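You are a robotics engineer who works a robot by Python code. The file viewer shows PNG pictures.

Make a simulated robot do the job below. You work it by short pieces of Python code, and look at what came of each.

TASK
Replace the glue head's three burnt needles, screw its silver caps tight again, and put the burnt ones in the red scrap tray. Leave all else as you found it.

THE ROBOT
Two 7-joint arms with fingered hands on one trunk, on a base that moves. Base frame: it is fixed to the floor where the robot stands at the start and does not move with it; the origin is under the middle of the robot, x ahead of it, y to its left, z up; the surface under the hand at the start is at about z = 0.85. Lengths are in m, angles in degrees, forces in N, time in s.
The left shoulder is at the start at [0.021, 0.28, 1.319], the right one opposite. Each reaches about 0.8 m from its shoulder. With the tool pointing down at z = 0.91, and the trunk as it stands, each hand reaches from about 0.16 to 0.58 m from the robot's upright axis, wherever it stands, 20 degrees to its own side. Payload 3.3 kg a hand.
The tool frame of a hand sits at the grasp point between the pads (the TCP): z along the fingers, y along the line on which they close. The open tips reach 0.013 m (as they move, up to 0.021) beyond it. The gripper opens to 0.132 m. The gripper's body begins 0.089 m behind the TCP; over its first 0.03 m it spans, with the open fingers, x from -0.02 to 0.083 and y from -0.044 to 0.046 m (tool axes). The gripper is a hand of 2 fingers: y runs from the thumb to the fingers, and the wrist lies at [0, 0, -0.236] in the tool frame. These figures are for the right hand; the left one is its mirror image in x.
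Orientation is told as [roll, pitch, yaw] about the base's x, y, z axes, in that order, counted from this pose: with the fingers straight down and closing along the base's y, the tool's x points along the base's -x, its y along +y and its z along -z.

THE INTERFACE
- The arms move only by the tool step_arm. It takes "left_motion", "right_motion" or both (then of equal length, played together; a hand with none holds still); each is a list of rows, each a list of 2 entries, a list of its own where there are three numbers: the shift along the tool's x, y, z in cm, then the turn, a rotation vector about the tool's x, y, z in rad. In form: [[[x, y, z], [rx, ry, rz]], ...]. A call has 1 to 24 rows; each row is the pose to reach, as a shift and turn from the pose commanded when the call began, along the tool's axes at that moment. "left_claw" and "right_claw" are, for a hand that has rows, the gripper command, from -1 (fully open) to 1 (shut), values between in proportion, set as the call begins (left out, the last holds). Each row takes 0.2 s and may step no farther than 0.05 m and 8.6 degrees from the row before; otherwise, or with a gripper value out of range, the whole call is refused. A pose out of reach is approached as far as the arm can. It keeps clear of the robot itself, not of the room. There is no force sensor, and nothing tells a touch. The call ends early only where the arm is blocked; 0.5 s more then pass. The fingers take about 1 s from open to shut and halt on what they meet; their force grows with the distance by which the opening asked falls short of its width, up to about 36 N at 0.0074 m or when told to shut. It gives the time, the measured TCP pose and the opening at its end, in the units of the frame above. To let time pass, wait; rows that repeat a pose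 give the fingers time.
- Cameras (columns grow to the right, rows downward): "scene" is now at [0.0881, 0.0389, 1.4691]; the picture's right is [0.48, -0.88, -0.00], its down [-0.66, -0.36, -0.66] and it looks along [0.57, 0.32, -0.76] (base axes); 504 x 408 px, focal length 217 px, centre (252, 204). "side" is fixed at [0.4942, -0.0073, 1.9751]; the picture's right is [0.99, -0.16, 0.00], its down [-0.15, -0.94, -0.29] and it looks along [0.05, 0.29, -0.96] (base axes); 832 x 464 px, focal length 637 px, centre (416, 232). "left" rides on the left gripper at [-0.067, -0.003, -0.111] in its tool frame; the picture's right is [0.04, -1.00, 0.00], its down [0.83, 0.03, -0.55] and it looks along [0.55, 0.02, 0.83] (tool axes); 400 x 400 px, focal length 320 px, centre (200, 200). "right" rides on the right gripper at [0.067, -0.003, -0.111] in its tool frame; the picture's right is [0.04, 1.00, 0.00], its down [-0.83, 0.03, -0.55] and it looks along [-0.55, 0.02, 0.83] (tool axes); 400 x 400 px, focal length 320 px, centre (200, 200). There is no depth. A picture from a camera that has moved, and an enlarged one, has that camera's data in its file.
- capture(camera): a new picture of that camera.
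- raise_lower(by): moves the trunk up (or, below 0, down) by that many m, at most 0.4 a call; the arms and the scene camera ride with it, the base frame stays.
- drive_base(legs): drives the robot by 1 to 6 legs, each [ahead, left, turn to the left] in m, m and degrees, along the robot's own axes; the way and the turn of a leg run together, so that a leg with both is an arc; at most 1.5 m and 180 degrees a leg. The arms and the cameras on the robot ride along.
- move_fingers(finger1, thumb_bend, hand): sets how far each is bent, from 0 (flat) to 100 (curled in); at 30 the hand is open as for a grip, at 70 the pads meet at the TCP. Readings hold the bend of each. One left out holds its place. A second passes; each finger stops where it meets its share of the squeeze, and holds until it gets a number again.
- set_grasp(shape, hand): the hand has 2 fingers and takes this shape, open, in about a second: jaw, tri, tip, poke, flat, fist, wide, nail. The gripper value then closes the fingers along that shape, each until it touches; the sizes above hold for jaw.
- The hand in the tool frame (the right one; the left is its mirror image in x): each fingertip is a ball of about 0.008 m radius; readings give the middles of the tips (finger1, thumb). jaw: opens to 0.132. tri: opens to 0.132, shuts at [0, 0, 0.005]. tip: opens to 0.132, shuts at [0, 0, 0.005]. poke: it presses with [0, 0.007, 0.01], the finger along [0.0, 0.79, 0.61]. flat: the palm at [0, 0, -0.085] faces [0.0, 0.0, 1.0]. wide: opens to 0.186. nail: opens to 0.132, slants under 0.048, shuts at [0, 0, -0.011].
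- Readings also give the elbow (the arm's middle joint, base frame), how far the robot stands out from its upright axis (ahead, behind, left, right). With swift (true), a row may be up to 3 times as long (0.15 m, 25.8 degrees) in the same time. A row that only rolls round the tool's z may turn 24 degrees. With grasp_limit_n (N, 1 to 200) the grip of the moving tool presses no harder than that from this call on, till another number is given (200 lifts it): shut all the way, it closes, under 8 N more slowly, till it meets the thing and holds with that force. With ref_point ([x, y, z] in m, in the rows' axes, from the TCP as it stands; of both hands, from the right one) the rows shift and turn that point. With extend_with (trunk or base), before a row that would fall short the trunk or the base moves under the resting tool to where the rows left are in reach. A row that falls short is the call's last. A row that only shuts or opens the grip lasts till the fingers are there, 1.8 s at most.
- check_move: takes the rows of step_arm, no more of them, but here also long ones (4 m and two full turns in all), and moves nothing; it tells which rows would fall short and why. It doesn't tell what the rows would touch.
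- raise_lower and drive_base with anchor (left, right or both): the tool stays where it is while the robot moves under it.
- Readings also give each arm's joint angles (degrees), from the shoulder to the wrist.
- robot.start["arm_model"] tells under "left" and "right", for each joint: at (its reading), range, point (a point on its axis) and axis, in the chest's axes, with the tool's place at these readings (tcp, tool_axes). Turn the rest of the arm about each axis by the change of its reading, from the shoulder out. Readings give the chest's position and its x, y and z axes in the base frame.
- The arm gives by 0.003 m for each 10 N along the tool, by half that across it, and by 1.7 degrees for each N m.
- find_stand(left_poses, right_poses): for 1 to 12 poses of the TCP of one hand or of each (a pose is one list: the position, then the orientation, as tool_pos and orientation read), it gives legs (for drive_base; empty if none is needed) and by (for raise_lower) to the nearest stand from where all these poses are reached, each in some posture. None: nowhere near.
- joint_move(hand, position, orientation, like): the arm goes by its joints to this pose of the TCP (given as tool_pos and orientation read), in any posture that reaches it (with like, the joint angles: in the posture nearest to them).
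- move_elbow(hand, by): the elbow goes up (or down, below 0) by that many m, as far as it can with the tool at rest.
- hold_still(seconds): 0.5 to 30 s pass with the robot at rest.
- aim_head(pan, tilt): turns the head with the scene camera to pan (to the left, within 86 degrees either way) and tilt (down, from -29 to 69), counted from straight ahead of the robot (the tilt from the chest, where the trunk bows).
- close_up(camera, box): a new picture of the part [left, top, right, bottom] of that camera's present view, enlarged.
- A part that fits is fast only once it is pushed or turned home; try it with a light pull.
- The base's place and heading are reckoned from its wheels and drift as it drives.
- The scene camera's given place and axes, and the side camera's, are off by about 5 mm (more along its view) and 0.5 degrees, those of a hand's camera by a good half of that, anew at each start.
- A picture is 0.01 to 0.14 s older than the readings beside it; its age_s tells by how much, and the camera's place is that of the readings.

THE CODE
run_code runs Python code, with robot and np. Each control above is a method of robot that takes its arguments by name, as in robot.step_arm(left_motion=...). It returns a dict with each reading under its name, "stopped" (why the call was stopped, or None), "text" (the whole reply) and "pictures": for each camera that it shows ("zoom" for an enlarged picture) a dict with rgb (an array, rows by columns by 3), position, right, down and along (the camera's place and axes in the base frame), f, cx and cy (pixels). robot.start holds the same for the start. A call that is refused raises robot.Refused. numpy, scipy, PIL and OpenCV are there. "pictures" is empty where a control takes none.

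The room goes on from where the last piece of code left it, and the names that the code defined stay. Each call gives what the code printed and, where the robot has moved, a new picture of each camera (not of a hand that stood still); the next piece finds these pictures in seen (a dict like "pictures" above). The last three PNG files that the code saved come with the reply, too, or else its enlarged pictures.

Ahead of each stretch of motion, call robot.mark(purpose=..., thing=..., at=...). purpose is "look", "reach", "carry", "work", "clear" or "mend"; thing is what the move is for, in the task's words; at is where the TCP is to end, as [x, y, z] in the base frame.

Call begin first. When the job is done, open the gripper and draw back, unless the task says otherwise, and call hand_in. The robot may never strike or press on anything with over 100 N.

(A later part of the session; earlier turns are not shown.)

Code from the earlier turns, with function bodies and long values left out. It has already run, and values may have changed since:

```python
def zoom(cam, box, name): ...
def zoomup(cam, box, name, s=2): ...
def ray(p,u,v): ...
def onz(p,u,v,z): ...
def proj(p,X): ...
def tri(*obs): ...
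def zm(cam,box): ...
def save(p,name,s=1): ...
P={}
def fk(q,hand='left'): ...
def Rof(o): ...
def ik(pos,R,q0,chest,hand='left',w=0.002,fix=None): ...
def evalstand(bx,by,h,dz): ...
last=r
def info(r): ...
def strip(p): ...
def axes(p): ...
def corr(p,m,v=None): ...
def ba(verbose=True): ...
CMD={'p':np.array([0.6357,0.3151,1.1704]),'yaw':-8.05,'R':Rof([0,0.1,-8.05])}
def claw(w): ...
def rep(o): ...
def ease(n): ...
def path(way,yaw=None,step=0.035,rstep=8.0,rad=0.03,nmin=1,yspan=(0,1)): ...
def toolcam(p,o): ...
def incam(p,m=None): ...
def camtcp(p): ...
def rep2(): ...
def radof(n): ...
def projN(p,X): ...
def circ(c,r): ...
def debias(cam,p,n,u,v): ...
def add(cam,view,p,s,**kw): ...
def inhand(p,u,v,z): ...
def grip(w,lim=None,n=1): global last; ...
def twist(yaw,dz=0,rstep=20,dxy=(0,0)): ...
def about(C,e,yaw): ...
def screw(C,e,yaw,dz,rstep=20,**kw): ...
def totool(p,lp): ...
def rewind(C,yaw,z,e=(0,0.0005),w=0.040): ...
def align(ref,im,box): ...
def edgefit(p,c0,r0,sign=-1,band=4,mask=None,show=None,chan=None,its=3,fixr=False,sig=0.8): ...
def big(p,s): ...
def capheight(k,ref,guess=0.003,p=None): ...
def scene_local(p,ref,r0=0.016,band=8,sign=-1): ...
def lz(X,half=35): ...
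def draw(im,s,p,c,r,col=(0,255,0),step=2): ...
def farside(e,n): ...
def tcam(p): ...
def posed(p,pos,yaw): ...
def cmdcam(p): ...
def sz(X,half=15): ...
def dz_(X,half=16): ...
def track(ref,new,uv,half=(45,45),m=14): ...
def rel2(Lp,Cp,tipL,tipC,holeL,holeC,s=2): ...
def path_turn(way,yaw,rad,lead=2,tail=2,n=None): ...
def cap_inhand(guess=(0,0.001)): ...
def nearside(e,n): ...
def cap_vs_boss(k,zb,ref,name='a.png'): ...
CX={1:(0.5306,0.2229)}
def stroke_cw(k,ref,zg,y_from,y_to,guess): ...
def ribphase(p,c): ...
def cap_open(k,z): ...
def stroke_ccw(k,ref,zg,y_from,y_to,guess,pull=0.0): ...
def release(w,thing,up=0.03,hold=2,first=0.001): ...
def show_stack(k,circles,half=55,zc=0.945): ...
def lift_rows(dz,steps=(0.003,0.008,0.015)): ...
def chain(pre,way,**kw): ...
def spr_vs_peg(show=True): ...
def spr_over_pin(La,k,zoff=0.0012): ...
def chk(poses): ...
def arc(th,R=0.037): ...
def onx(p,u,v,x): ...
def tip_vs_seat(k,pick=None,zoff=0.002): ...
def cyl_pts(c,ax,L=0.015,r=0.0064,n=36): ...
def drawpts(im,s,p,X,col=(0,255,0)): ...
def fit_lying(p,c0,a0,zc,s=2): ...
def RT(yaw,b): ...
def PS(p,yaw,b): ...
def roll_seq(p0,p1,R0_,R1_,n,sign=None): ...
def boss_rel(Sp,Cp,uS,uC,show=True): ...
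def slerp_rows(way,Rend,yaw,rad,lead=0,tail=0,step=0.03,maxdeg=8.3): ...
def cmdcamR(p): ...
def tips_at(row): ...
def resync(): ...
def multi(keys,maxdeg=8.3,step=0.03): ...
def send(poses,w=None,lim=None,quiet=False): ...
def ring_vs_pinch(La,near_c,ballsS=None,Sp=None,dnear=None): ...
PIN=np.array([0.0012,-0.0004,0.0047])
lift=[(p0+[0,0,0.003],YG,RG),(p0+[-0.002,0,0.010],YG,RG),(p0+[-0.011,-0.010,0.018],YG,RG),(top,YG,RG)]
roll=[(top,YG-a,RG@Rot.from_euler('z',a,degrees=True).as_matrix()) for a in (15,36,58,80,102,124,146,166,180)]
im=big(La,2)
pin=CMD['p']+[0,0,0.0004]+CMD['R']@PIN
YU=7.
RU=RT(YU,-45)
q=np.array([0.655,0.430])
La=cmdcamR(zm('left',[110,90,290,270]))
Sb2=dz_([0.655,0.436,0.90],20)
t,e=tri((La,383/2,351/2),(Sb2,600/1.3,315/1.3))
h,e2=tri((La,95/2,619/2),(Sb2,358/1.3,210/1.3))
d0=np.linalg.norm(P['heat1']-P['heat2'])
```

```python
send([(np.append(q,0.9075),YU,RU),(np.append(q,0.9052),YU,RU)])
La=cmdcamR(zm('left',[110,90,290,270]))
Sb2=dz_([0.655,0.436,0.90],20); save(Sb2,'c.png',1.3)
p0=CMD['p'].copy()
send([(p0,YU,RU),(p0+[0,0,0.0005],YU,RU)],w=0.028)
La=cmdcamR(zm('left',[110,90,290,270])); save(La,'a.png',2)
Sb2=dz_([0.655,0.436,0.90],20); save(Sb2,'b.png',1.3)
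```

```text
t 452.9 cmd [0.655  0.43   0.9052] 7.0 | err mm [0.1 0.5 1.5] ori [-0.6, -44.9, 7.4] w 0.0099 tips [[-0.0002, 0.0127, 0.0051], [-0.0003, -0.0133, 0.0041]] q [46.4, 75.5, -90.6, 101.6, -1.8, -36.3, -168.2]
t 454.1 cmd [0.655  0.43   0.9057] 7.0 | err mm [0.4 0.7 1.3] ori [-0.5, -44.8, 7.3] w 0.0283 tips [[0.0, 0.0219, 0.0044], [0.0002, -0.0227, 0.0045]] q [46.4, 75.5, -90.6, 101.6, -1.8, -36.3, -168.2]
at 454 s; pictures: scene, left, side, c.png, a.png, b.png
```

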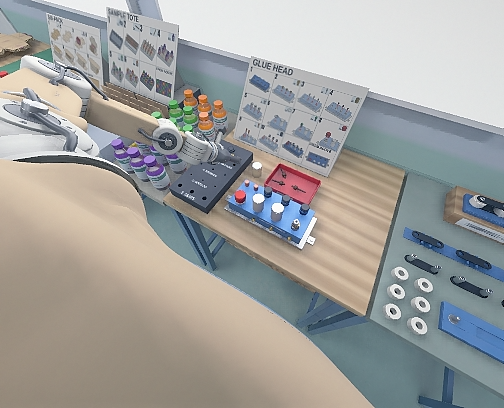

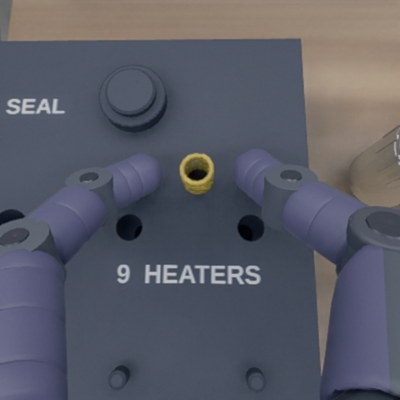

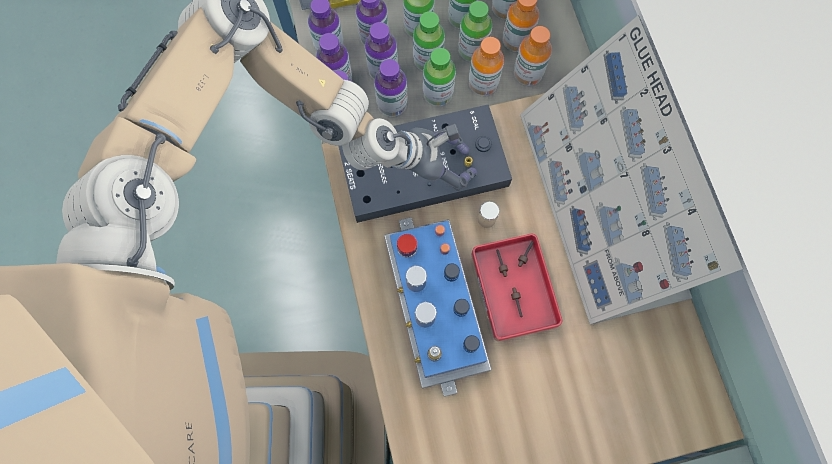

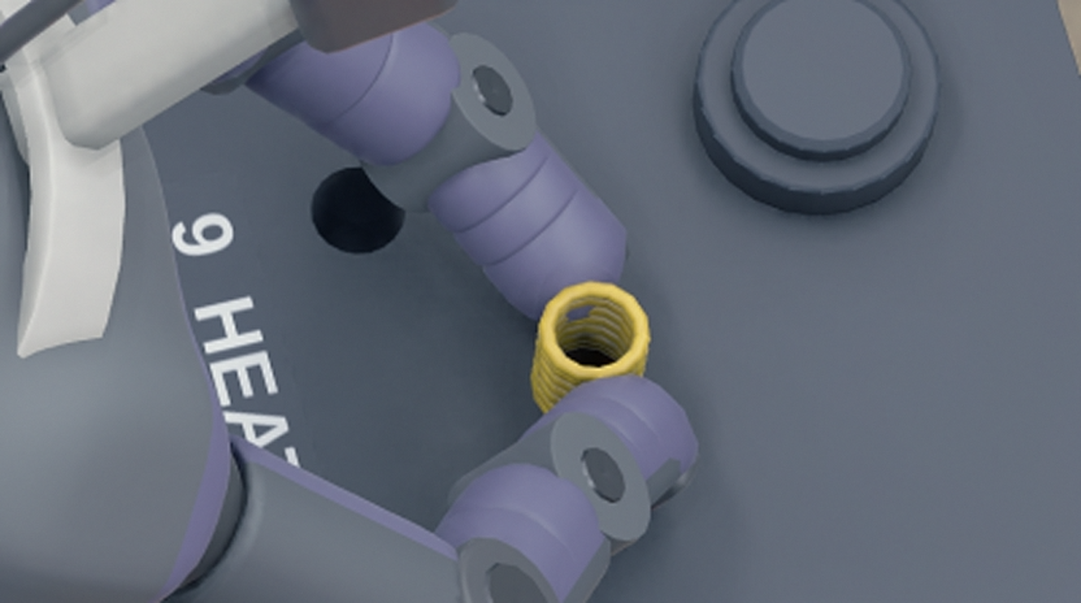

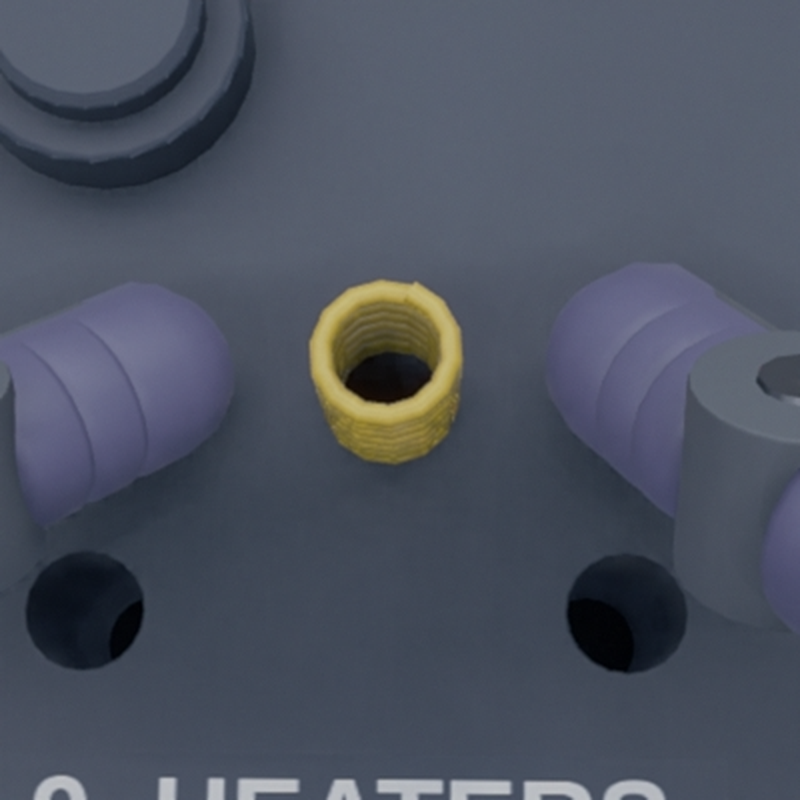

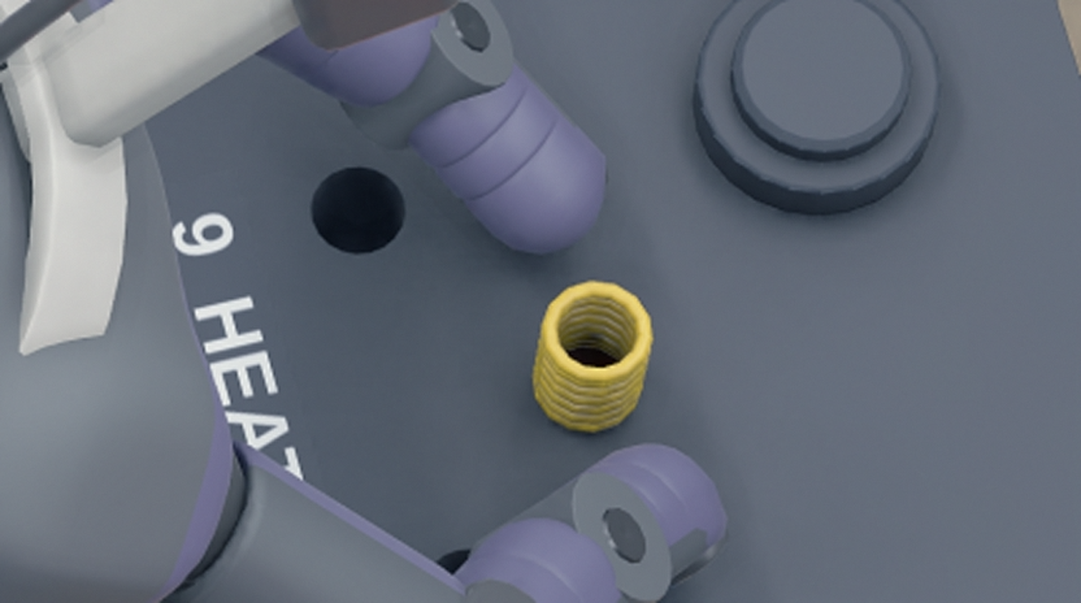

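```python
SP2=onz(Sb2,597/1.3,332/1.3,0.9067); print('side',SP2,'hand',onz(La,386/2,352/2,0.9067))
SP2=np.array([0.6588,0.4303])
def tcp_for(pinxyz,R): return np.array(pinxyz)-[0,0,0.0004]-R@PIN
def swing(y1,b1,y0,b0,pin0,pin1,hump=0.012,n=None):
    n=n or int(np.ceil(np.hypot(y1-y0,b1-b0)/8.2))+2; out=[]
    for i in range(1,n+1):
        s=np.clip((i-1)/(n-2),0,1); u=i/n; R=RT(y0+(y1-y0)*s,b0+(b1-b0)*s)
        out.append((tcp_for(np.array(pin0)+(np.array(pin1)-np.array(pin0))*u+[0,0,hump*np.sin(np.pi*u)**0.7],R),y0+(y1-y0)*s,R))
    return out
pin0=CMD['p']+[0,0,0.0004]+CMD['R']@PIN; print(pin0)
for y1,b1 in ((70,-25),(60,-25),(80,-25),(70,-20)):
    R2=RT(y1,b1); rows=swing(y1,b1,YU,-45,pin0,[*SP2,0.9035])
    far=[(tcp_for(x,R2),y1,R2) for x in ([*SP2,0.99],[0.63,0.35,0.99],[0.60,0.27,0.99],[0.58,0.22,0.99],[0.565,0.17,0.99],[0.55,0.13,0.99],[0.541,0.10,0.99],[0.541,0.10,0.97],[0.541,0.10,0.946])]
    print(y1,b1,len(rows),chk(rows+far).split('\n')[0][:300])
```

```text
side [0.6588 0.4298 0.9067] hand [0.6577 0.43   0.9067]
[0.6575 0.4299 0.9019]
70 -25 11 every row is in reach
60 -25 9 every row is in reach
80 -25 12 every row is in reach
70 -20 11 every row is in reach
at 454 s; pictures: scene, side
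```

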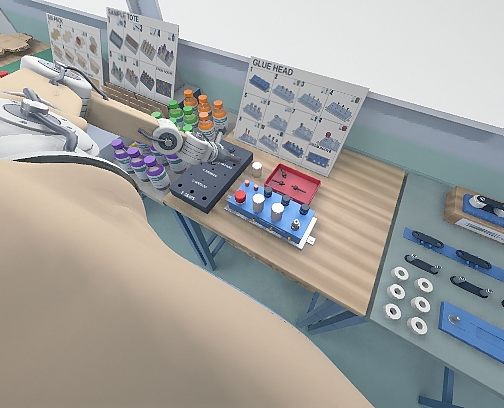

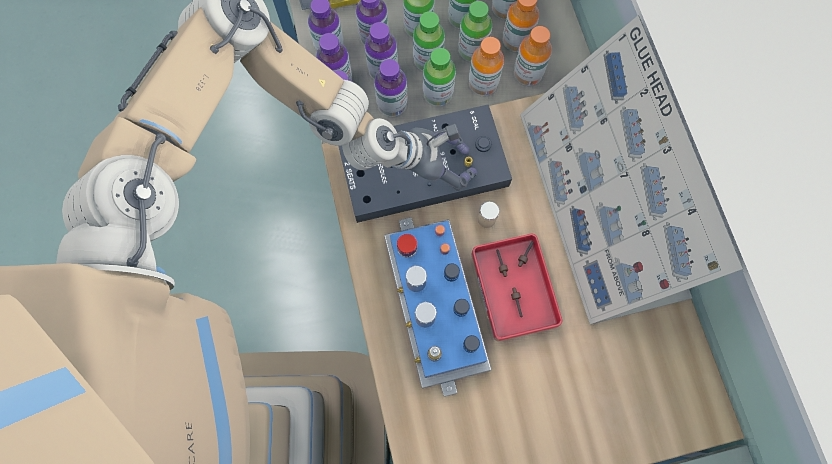

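```python
Y2,B2=70.,-25.; R2=RT(Y2,B2)
rows=swing(Y2,B2,YU,-45,pin0,[0.6583,0.4302,0.9035],hump=0.014)
robot.mark(purpose="mend", thing="third spring, final grip", at=[float(v) for v in tcp_for([0.6583,0.4302,0.9012],R2)])
send(rows); print(last['left_elbow'])
def bore_view(zt=None,name='a.png'):
    La=cmdcamR(zm('left',[155,125,245,215])); im=big(La,2)
    pin=CMD['p']+[0,0,0.0004]+CMD['R']@PIN
    z=pin[2]+0.0055 if zt is None else zt
    c,r_,n=edgefit(La,[pin[0],pin[1],z],0.0065,sign=-1,band=16,mask=lambda e,n:n[:,1]>-0.3,show=(im,2),its=5,chan=[0.5,0.5,-1])
    c2=La['position']+(c-La['position'])*0.00645/r_
    f=lambda X: np.round(np.array([(X-pin)@Rof([0,0,CMD['yaw']])[:,0],(X-pin)@Rof([0,0,CMD['yaw']])[:,1],(X-pin)[2]])*1000,2)
    print('top ring - pinch (along, across, up) mm',f(c),'r',round(r_*1000,2),n,'by radius',f(c2))
    drawpts(im,2,La,cyl_pts([pin[0],pin[1],z-0.0075],[0,0,1],0.0150,0.0065),col=(255,0,0)); save(im,name); return c-pin,La
d,La=bore_view(0.9062)
Sb2=dz_([0.655,0.436,0.90],20); save(Sb2,'b.png',1.3)
Cb2=sz([0.6588,0.43,0.905],12); save(Cb2,'c.png',2)
```

```text
t 456.8 cmd [0.6576 0.4295 0.9079] 70.0 | err mm [ 1.1  0.9 -0.2] ori [0.3, -25.1, 69.9] w 0.028 tips [[0.0, 0.0219, 0.0044], [0.0002, -0.0227, 0.0045]] q [68.3, 43.8, -81.3, 64.9, -80.7, -36.2, -82.0]
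[0.4471, 0.4145, 1.2432]
top ring - pinch (along, across, up) mm [ 0.68 -0.79  2.7 ] r 6.68 42 by radius [ 0.34 -0.87  7.16]
at 457 s; pictures: scene, left, side, a.png, b.png, c.png
```

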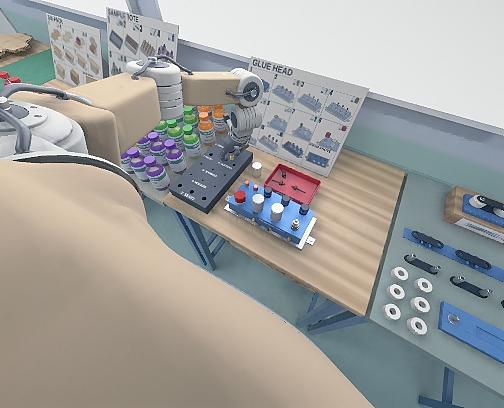

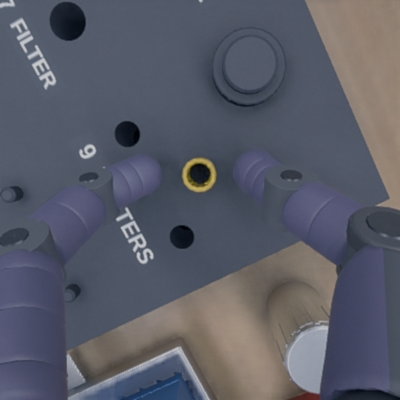

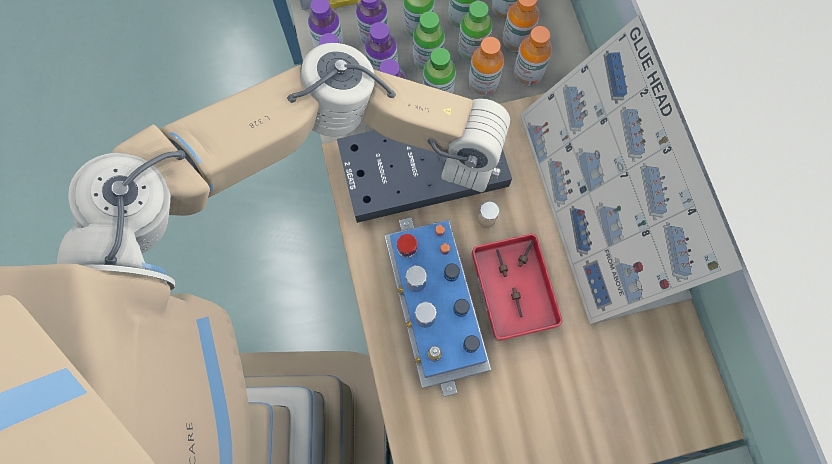

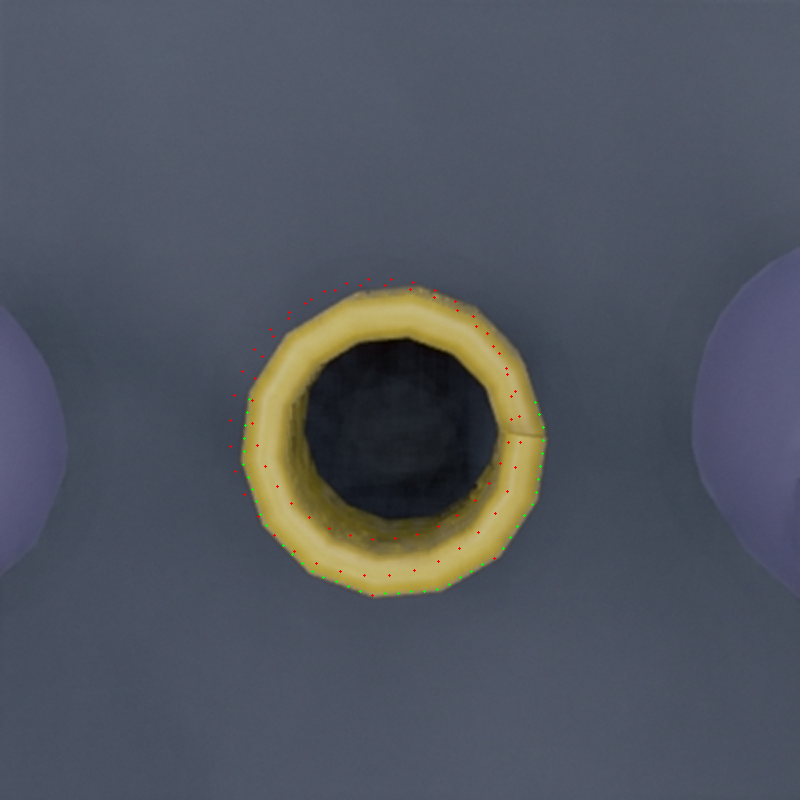

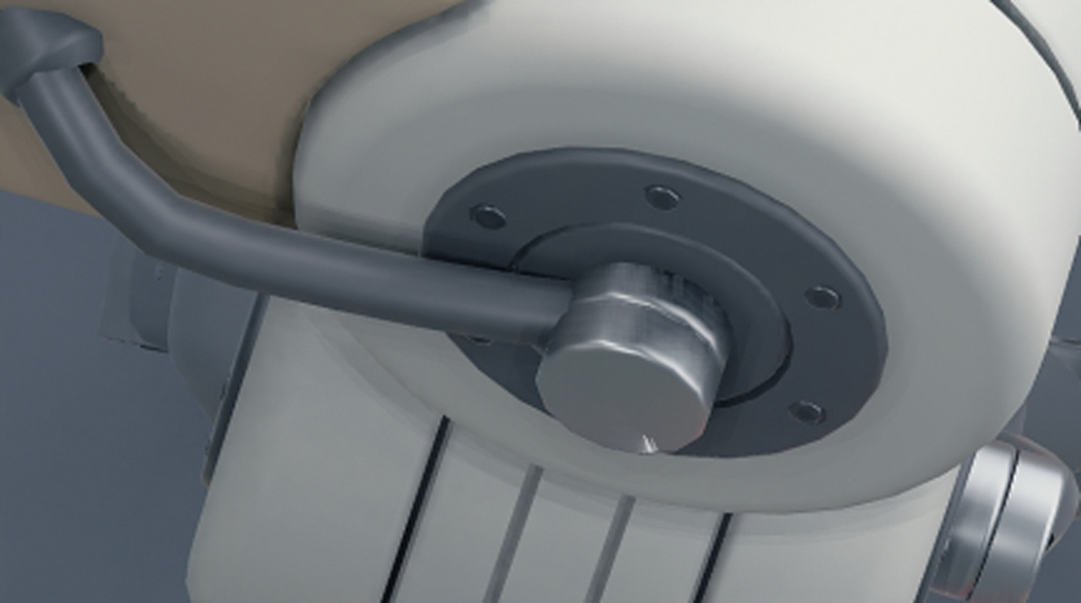

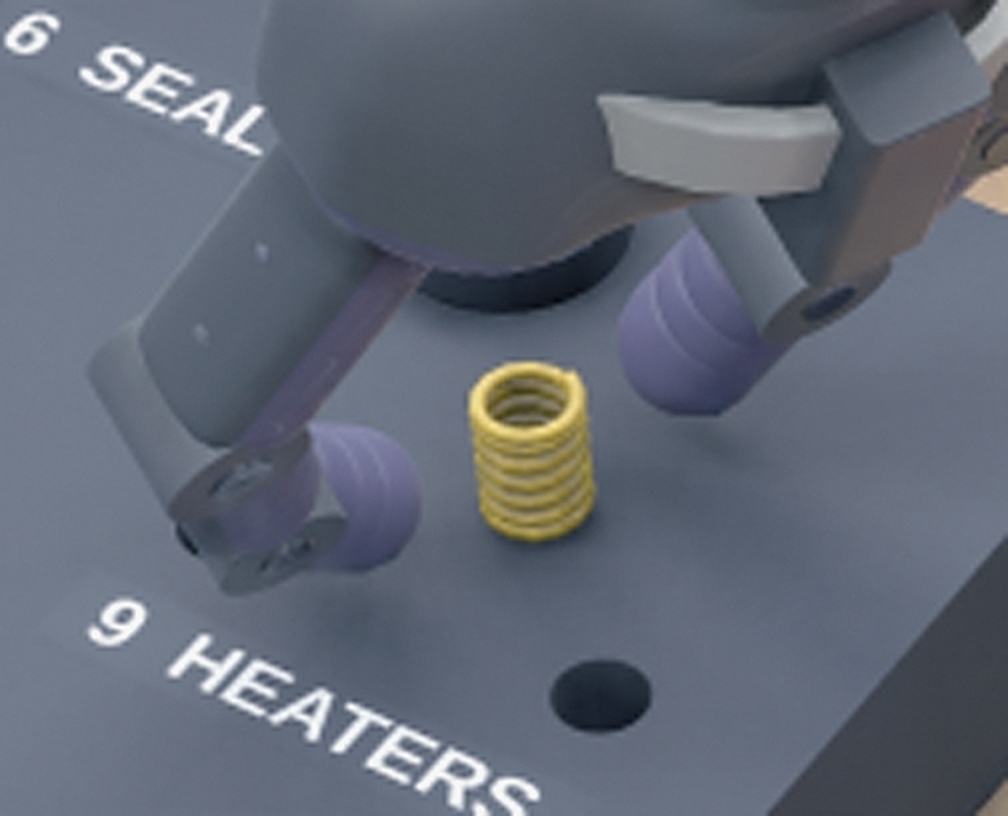

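```python
Rz=Rof([0,0,Y2]); p0=CMD['p'].copy(); goal=p0+0.0002*Rz[:,0]-0.0005*Rz[:,1]+[0,0,-0.003]
send([((p0+goal)/2,Y2,R2),(goal,Y2,R2)])
d,La=bore_view()
Cb2=sz([0.6588,0.43,0.905],12); save(Cb2,'c.png',2)
```

```text
t 457.6 cmd [0.658  0.4291 0.9049] 70.0 | err mm [1.  0.6 0.8] ori [0.2, -25.1, 69.8] w 0.028 tips [[0.0, 0.0219, 0.0044], [0.0002, -0.0227, 0.0045]] q [70.1, 43.7, -85.2, 65.0, -79.2, -34.1, -81.2]
top ring - pinch (along, across, up) mm [1.26 0.06 5.5 ] r 6.72 41 by radius [ 0.85 -0.07 10.46]
at 458 s; pictures: scene, left, side, a.png, c.png
```

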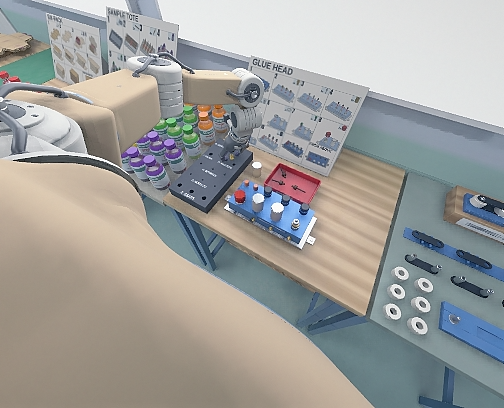

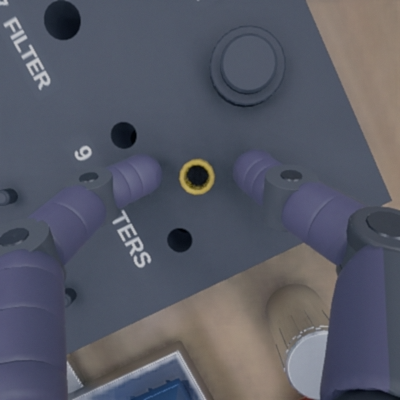

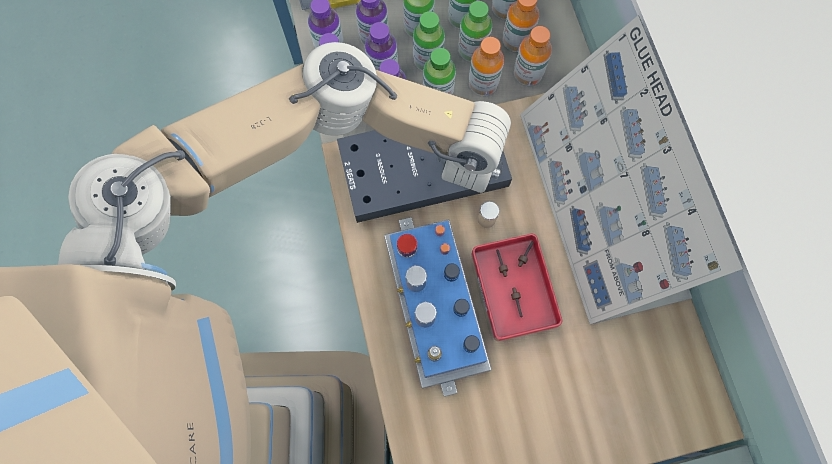

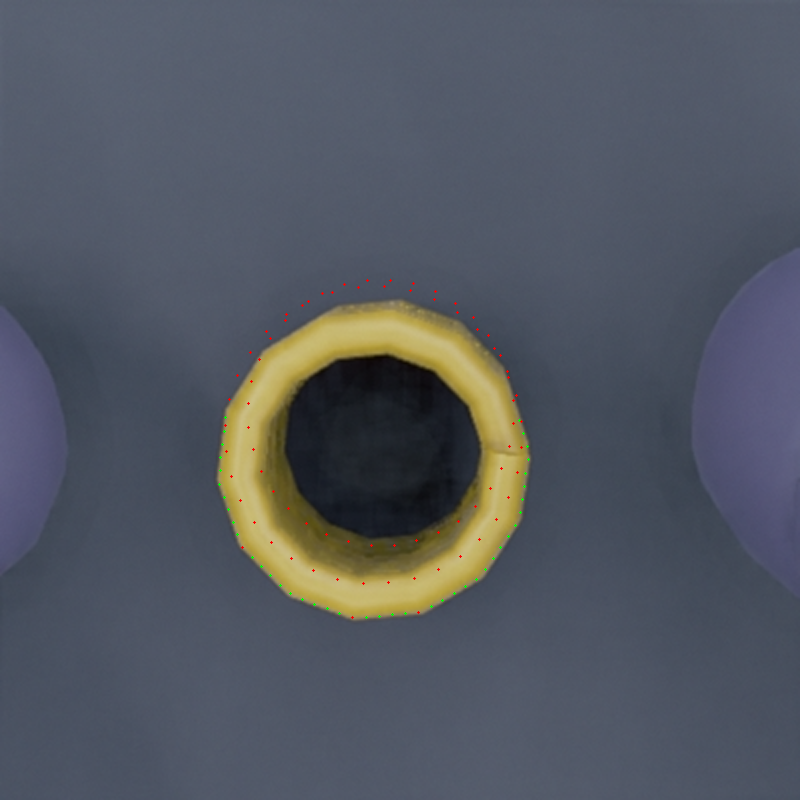

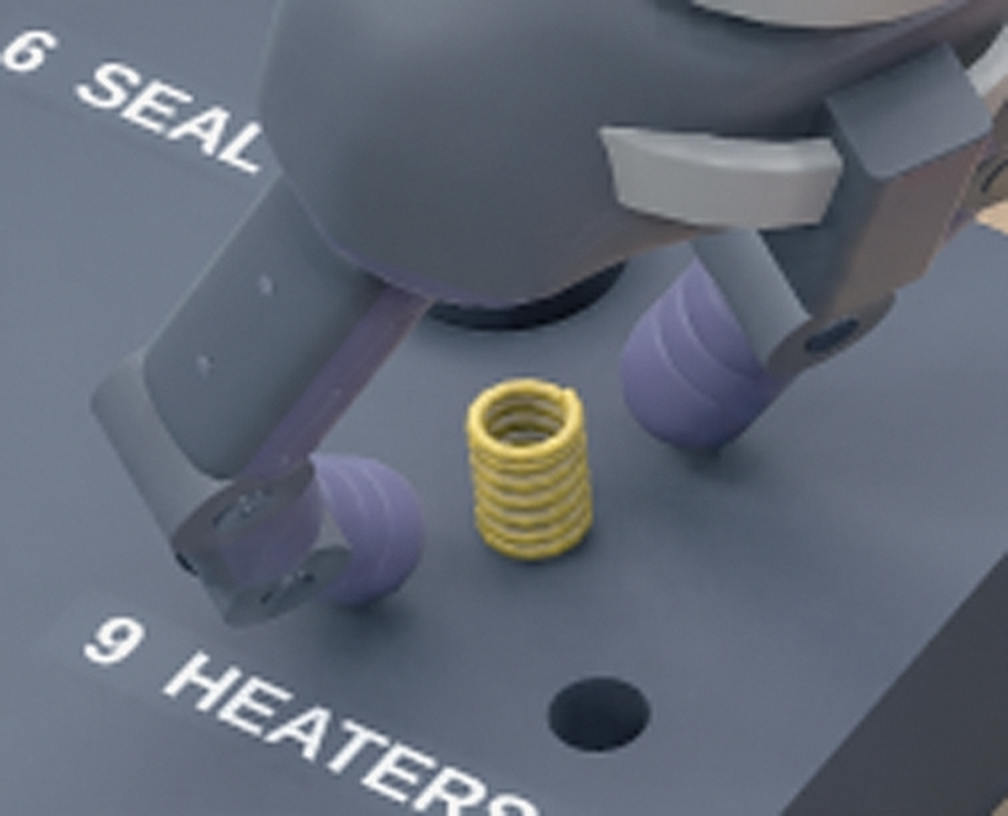

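```python
send([(CMD['p']+0.0008*Rz[:,0],Y2,R2)])
d,La=bore_view()
```

```text
t 458.9 cmd [0.6577 0.4284 0.9049] 70.0 | err mm [ 0.1  0.8 -0.3] ori [0.2, -25.1, 69.8] w 0.028 tips [[0.0, 0.0219, 0.0044], [0.0002, -0.0227, 0.0045]] q [70.0, 43.8, -85.1, 65.6, -79.6, -34.2, -80.6]
top ring - pinch (along, across, up) mm [-0.73 -0.31  5.5 ] r 6.71 39 by radius [-1.04 -0.42 10.29]
at 459 s; pictures: scene, side, a.png
```

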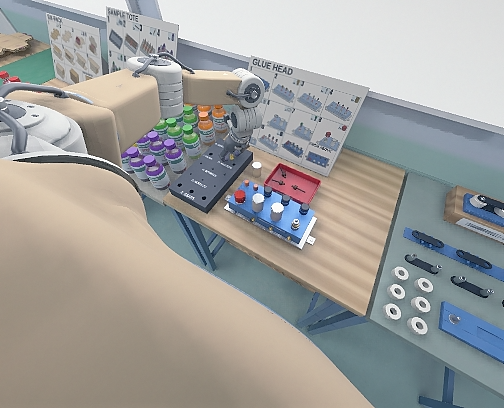

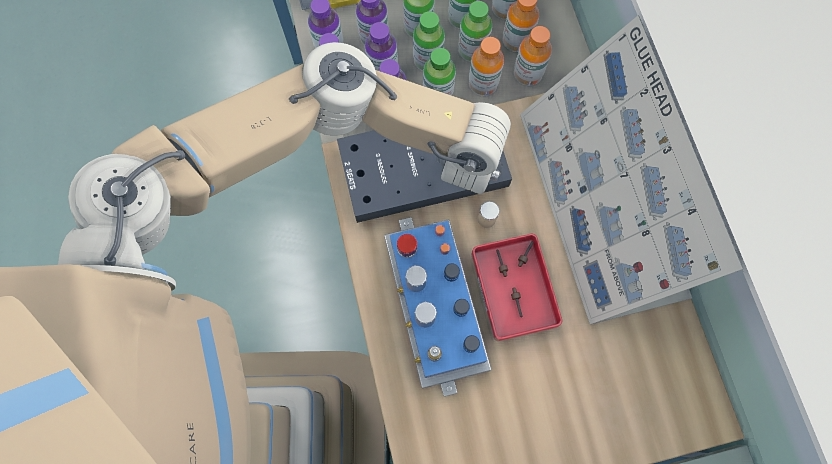

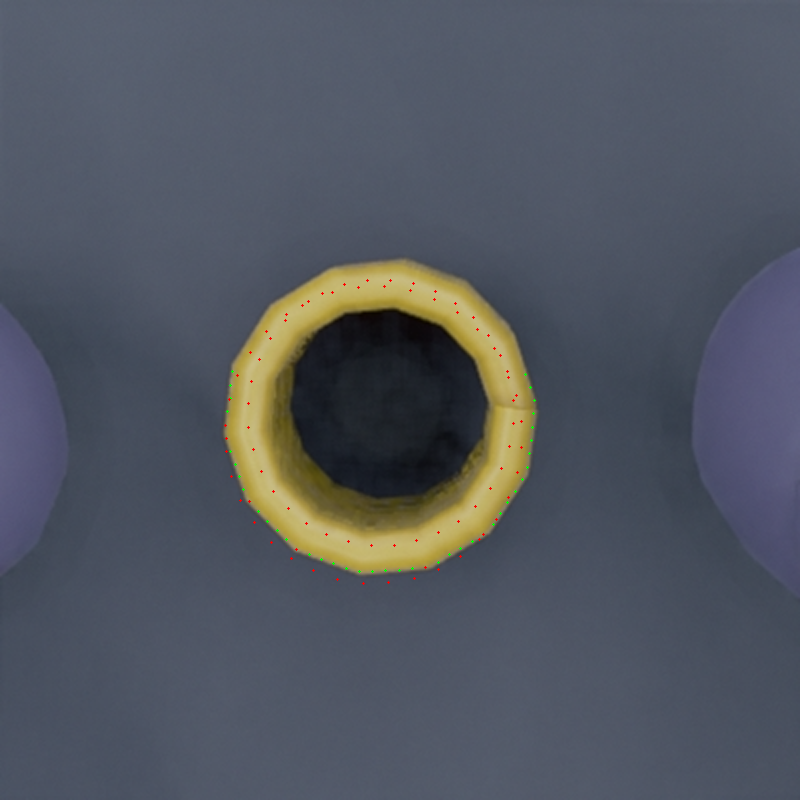

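```python
send([(CMD['p']-0.0003*Rz[:,0],Y2,R2)])
d,La=bore_view()
```

```text
t 459.2 cmd [0.6578 0.4287 0.9049] 70.0 | err mm [-0.1  0.6 -0.3] ori [0.2, -25.1, 69.8] w 0.028 tips [[0.0, 0.0219, 0.0044], [0.0002, -0.0227, 0.0045]] q [70.0, 43.8, -85.1, 65.6, -79.6, -34.2, -80.6]
top ring - pinch (along, across, up) mm [-0.65 -0.51  5.5 ] r 6.68 39 by radius [-0.94 -0.61  9.88]
at 459 s; pictures: scene, side, a.png
```

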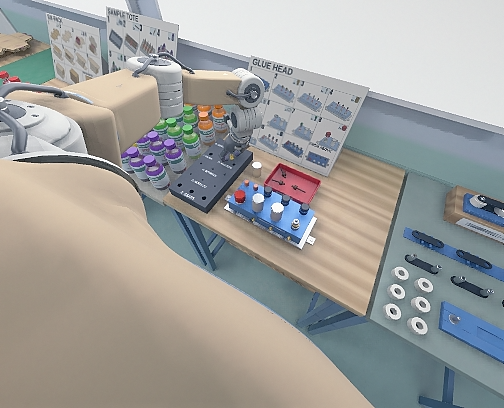

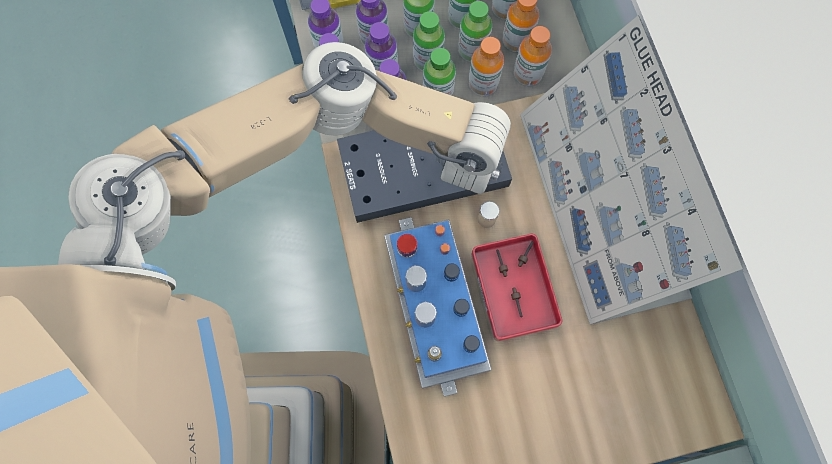

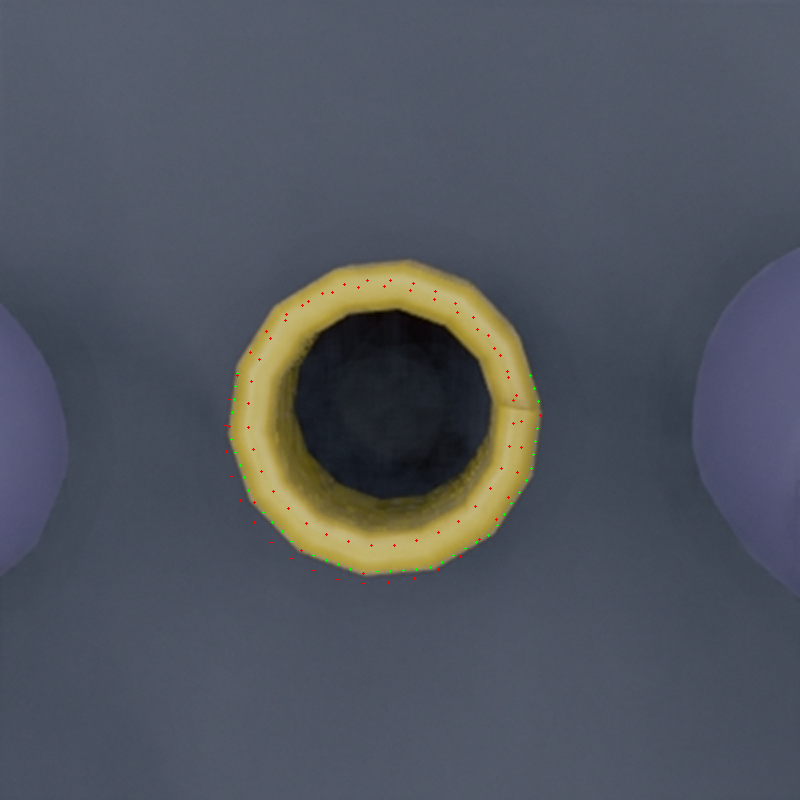

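```python
grip(0,lim=4)
d0,La0=bore_view(name='c.png')
assert last['left_width']>0.008
robot.mark(purpose="carry", thing="third spring onto the new needle", at=[0.541,0.0995,0.951])
p0=CMD['p'].copy()
send([(p0+[0,0,s],Y2,R2) for s in (0.002,0.006,0.012,0.02,0.028)])
d1,La1=bore_view()
```

```text
t 460.5 cmd [0.6578 0.4287 0.9049] 70.0 | err mm [-0.1  0.6 -0.2] ori [0.2, -25.1, 69.8] w 0.0086 tips [[-0.0004, 0.0127, 0.0051], [-0.0004, -0.0127, 0.0053]] q [70.0, 43.8, -85.1, 65.6, -79.6, -34.2, -80.6]
top ring - pinch (along, across, up) mm [-0.92  0.05  5.5 ] r 6.7 41 by radius [-1.22 -0.07 10.12]
t 462.0 cmd [0.6578 0.4287 0.9329] 70.0 | err mm [0.5 0.9 0.5] ori [0.1, -25.1, 69.8] w 0.0086 tips [[-0.0004, 0.0127, 0.0051], [-0.0004, -0.0127, 0.0053]] q [76.9, 45.1, -92.6, 70.2, -81.4, -29.2, -75.7]
top ring - pinch (along, across, up) mm [-0.94  0.06  5.5 ] r 6.7 41 by radius [-1.24 -0.07 10.24]
at 462 s; pictures: scene, left, side, c.png, a.png
```

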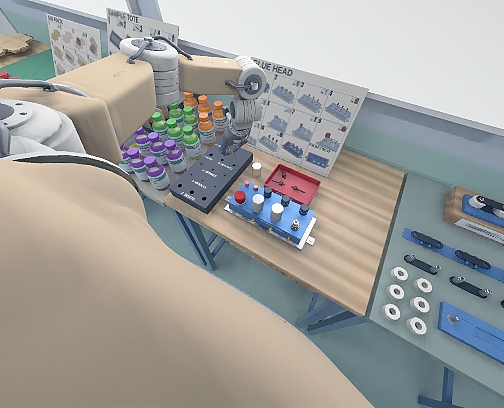

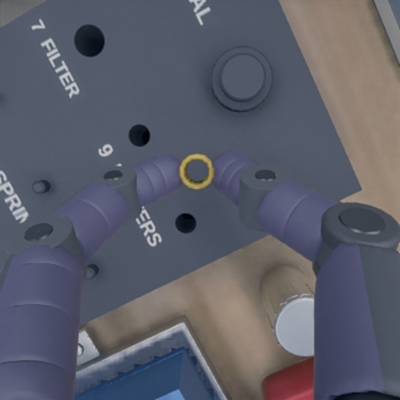

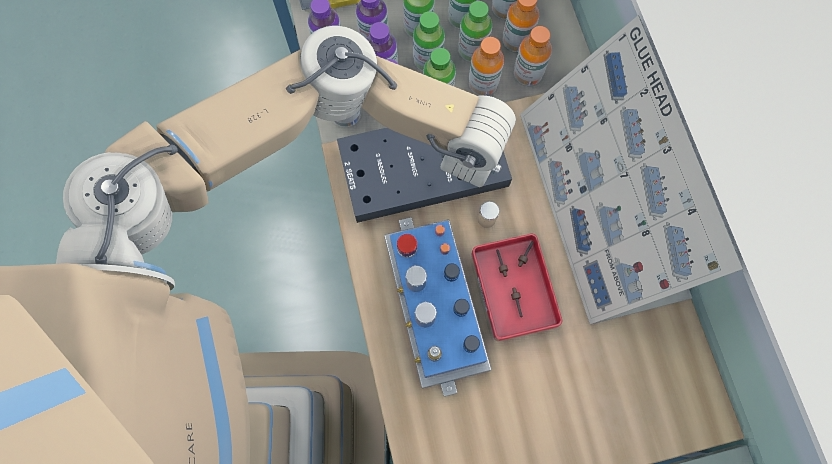

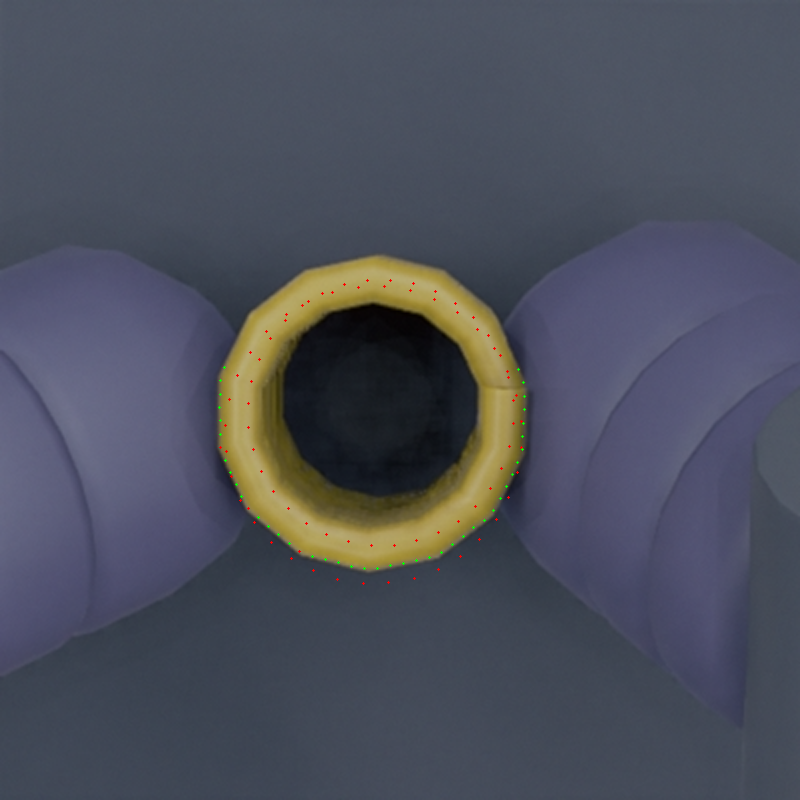

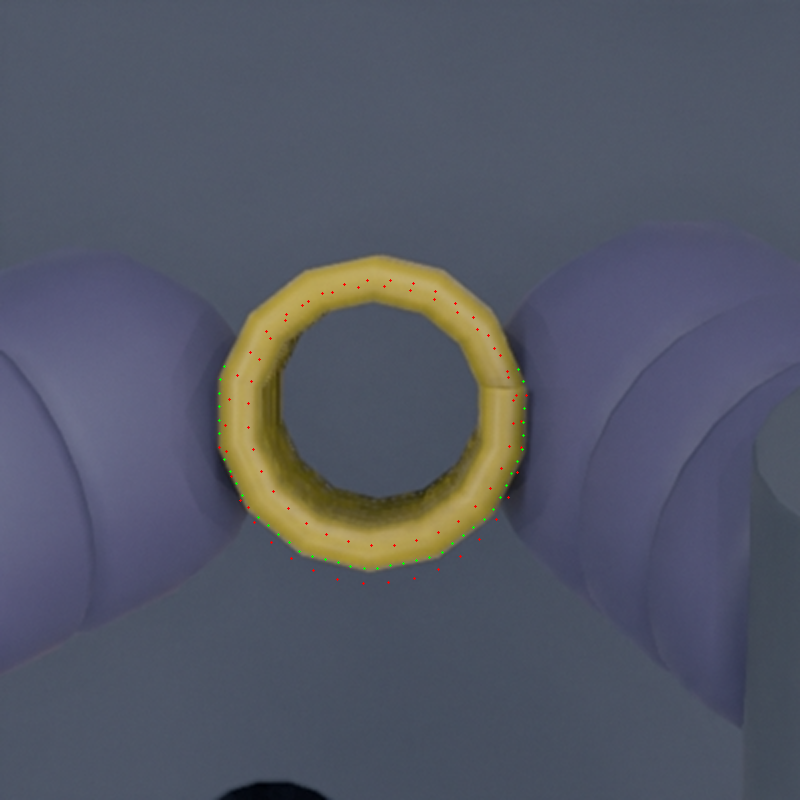

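```python
off=(Rz[:,0]*-0.0009)[:2]
aim=np.array([0.5413,0.0998])-off
way=[tcp_for([0.655,0.42,0.99],R2),tcp_for([*aim,0.99],R2),tcp_for([*aim,0.9625],R2)]
rows=[(p,Y2,R2) for p,_ in path(way,rad=[0.045,0.02],step=0.03)]
print(len(rows),chk(rows).split('\n')[0][:300])
send(rows)
d1,La1=bore_view()
Cs=sz([*CX[3],0.95],15); save(Cs,'b.png',2)
```

```text
18 every row is in reach
t 466.7 cmd [0.5403 0.0982 0.9669] 70.0 | err mm [-1.   0.7 -0.1] ori [0.0, -25.0, 69.9] w 0.0087 tips [[-0.0004, 0.0127, 0.0051], [-0.0004, -0.0127, 0.0053]] q [102.5, -12.2, -128.0, 89.0, -75.1, 10.9, -5.7]
top ring - pinch (along, across, up) mm [-0.67 -0.02  5.5 ] r 6.69 36 by radius [-0.97 -0.14 10.03]
at 467 s; pictures: scene, left, side, a.png, b.png
```

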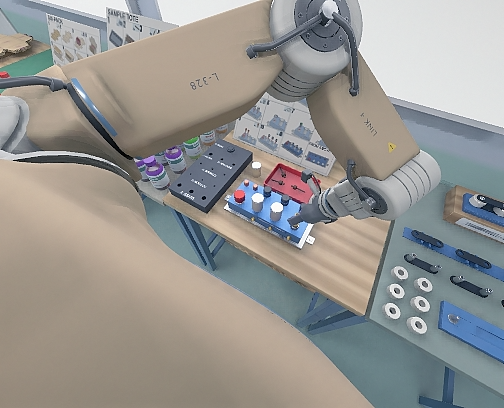

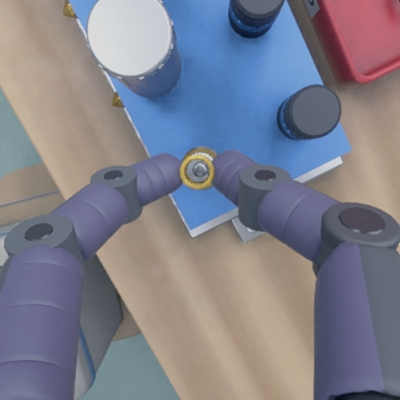

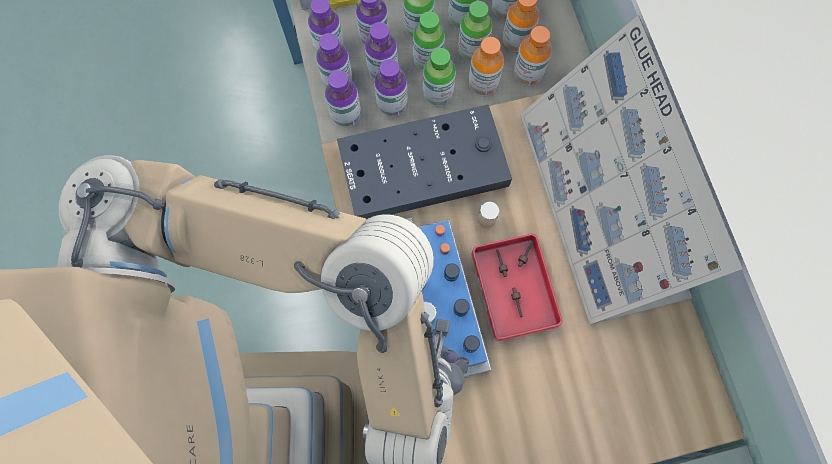

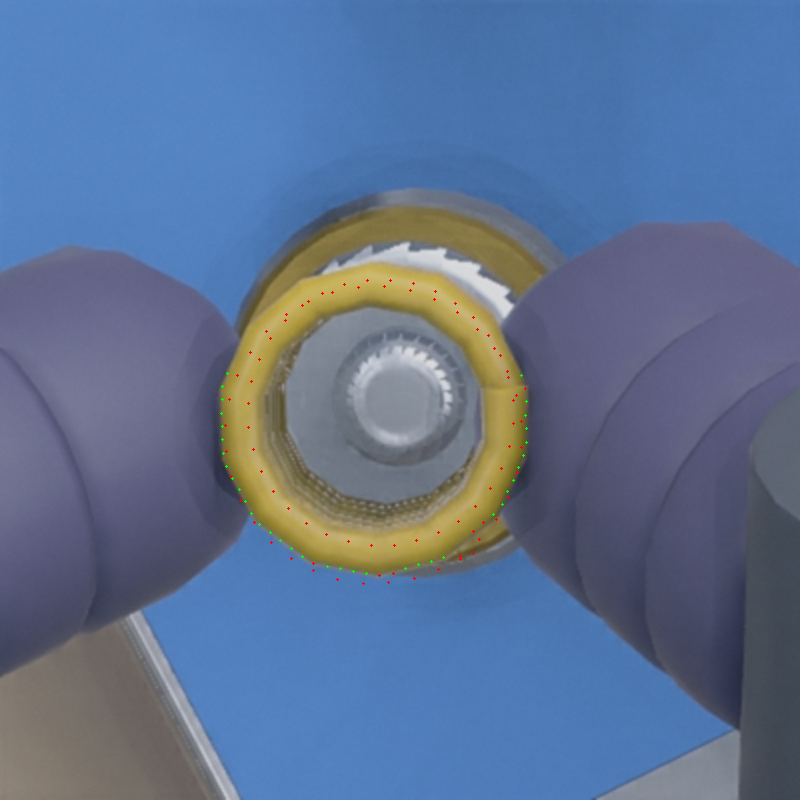

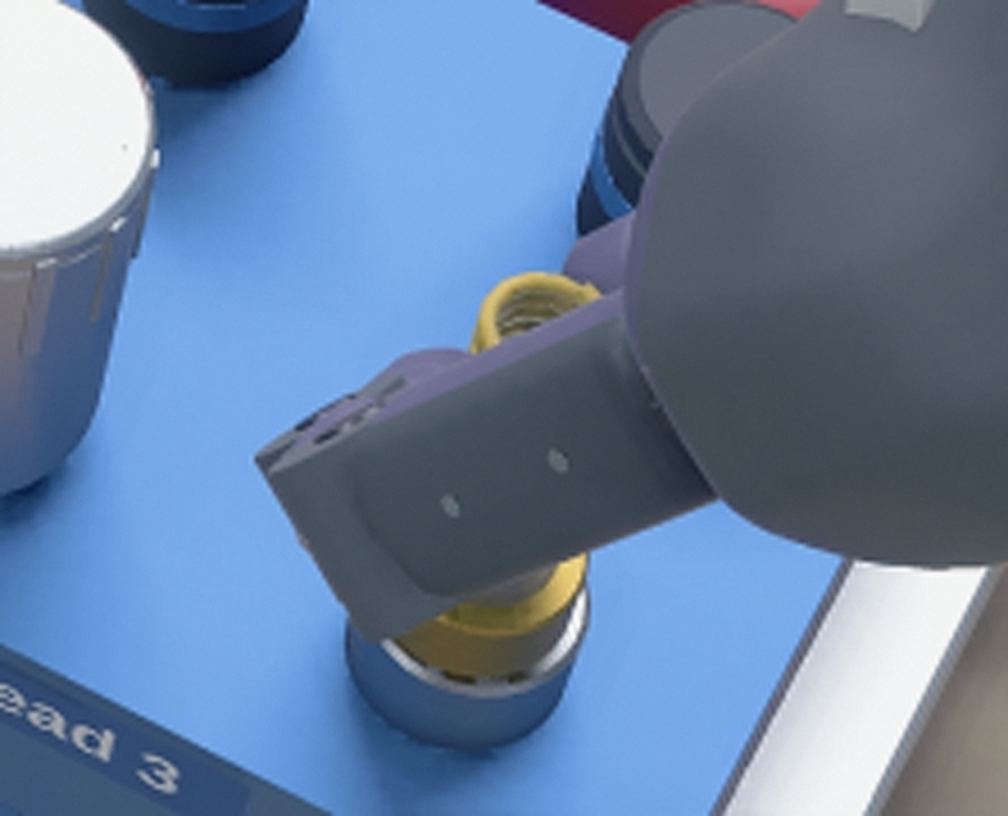

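```python
p0=CMD['p'].copy(); sh_=-0.0004*Rz[:,1]
send([(p0+sh_+[0,0,-s],Y2,R2) for s in (0.002,0.0055,0.0095,0.013,0.0152)])
d1,La1=bore_view()
Cs=sz([*CX[3],0.94],15); save(Cs,'b.png',2)
```

```text
t 468.2 cmd [0.5407 0.0981 0.9517] 70.0 | err mm [ 0.1  1.4 -0.4] ori [0.0, -25.1, 69.9] w 0.0087 tips [[-0.0004, 0.0127, 0.0051], [-0.0004, -0.0127, 0.0053]] q [100.1, -12.9, -129.5, 86.8, -74.2, 9.7, -6.2]
top ring - pinch (along, across, up) mm [-0.78 -0.02  5.5 ] r 6.71 42 by radius [-1.1  -0.15 10.35]
at 468 s; pictures: scene, left, side, a.png, b.png
```

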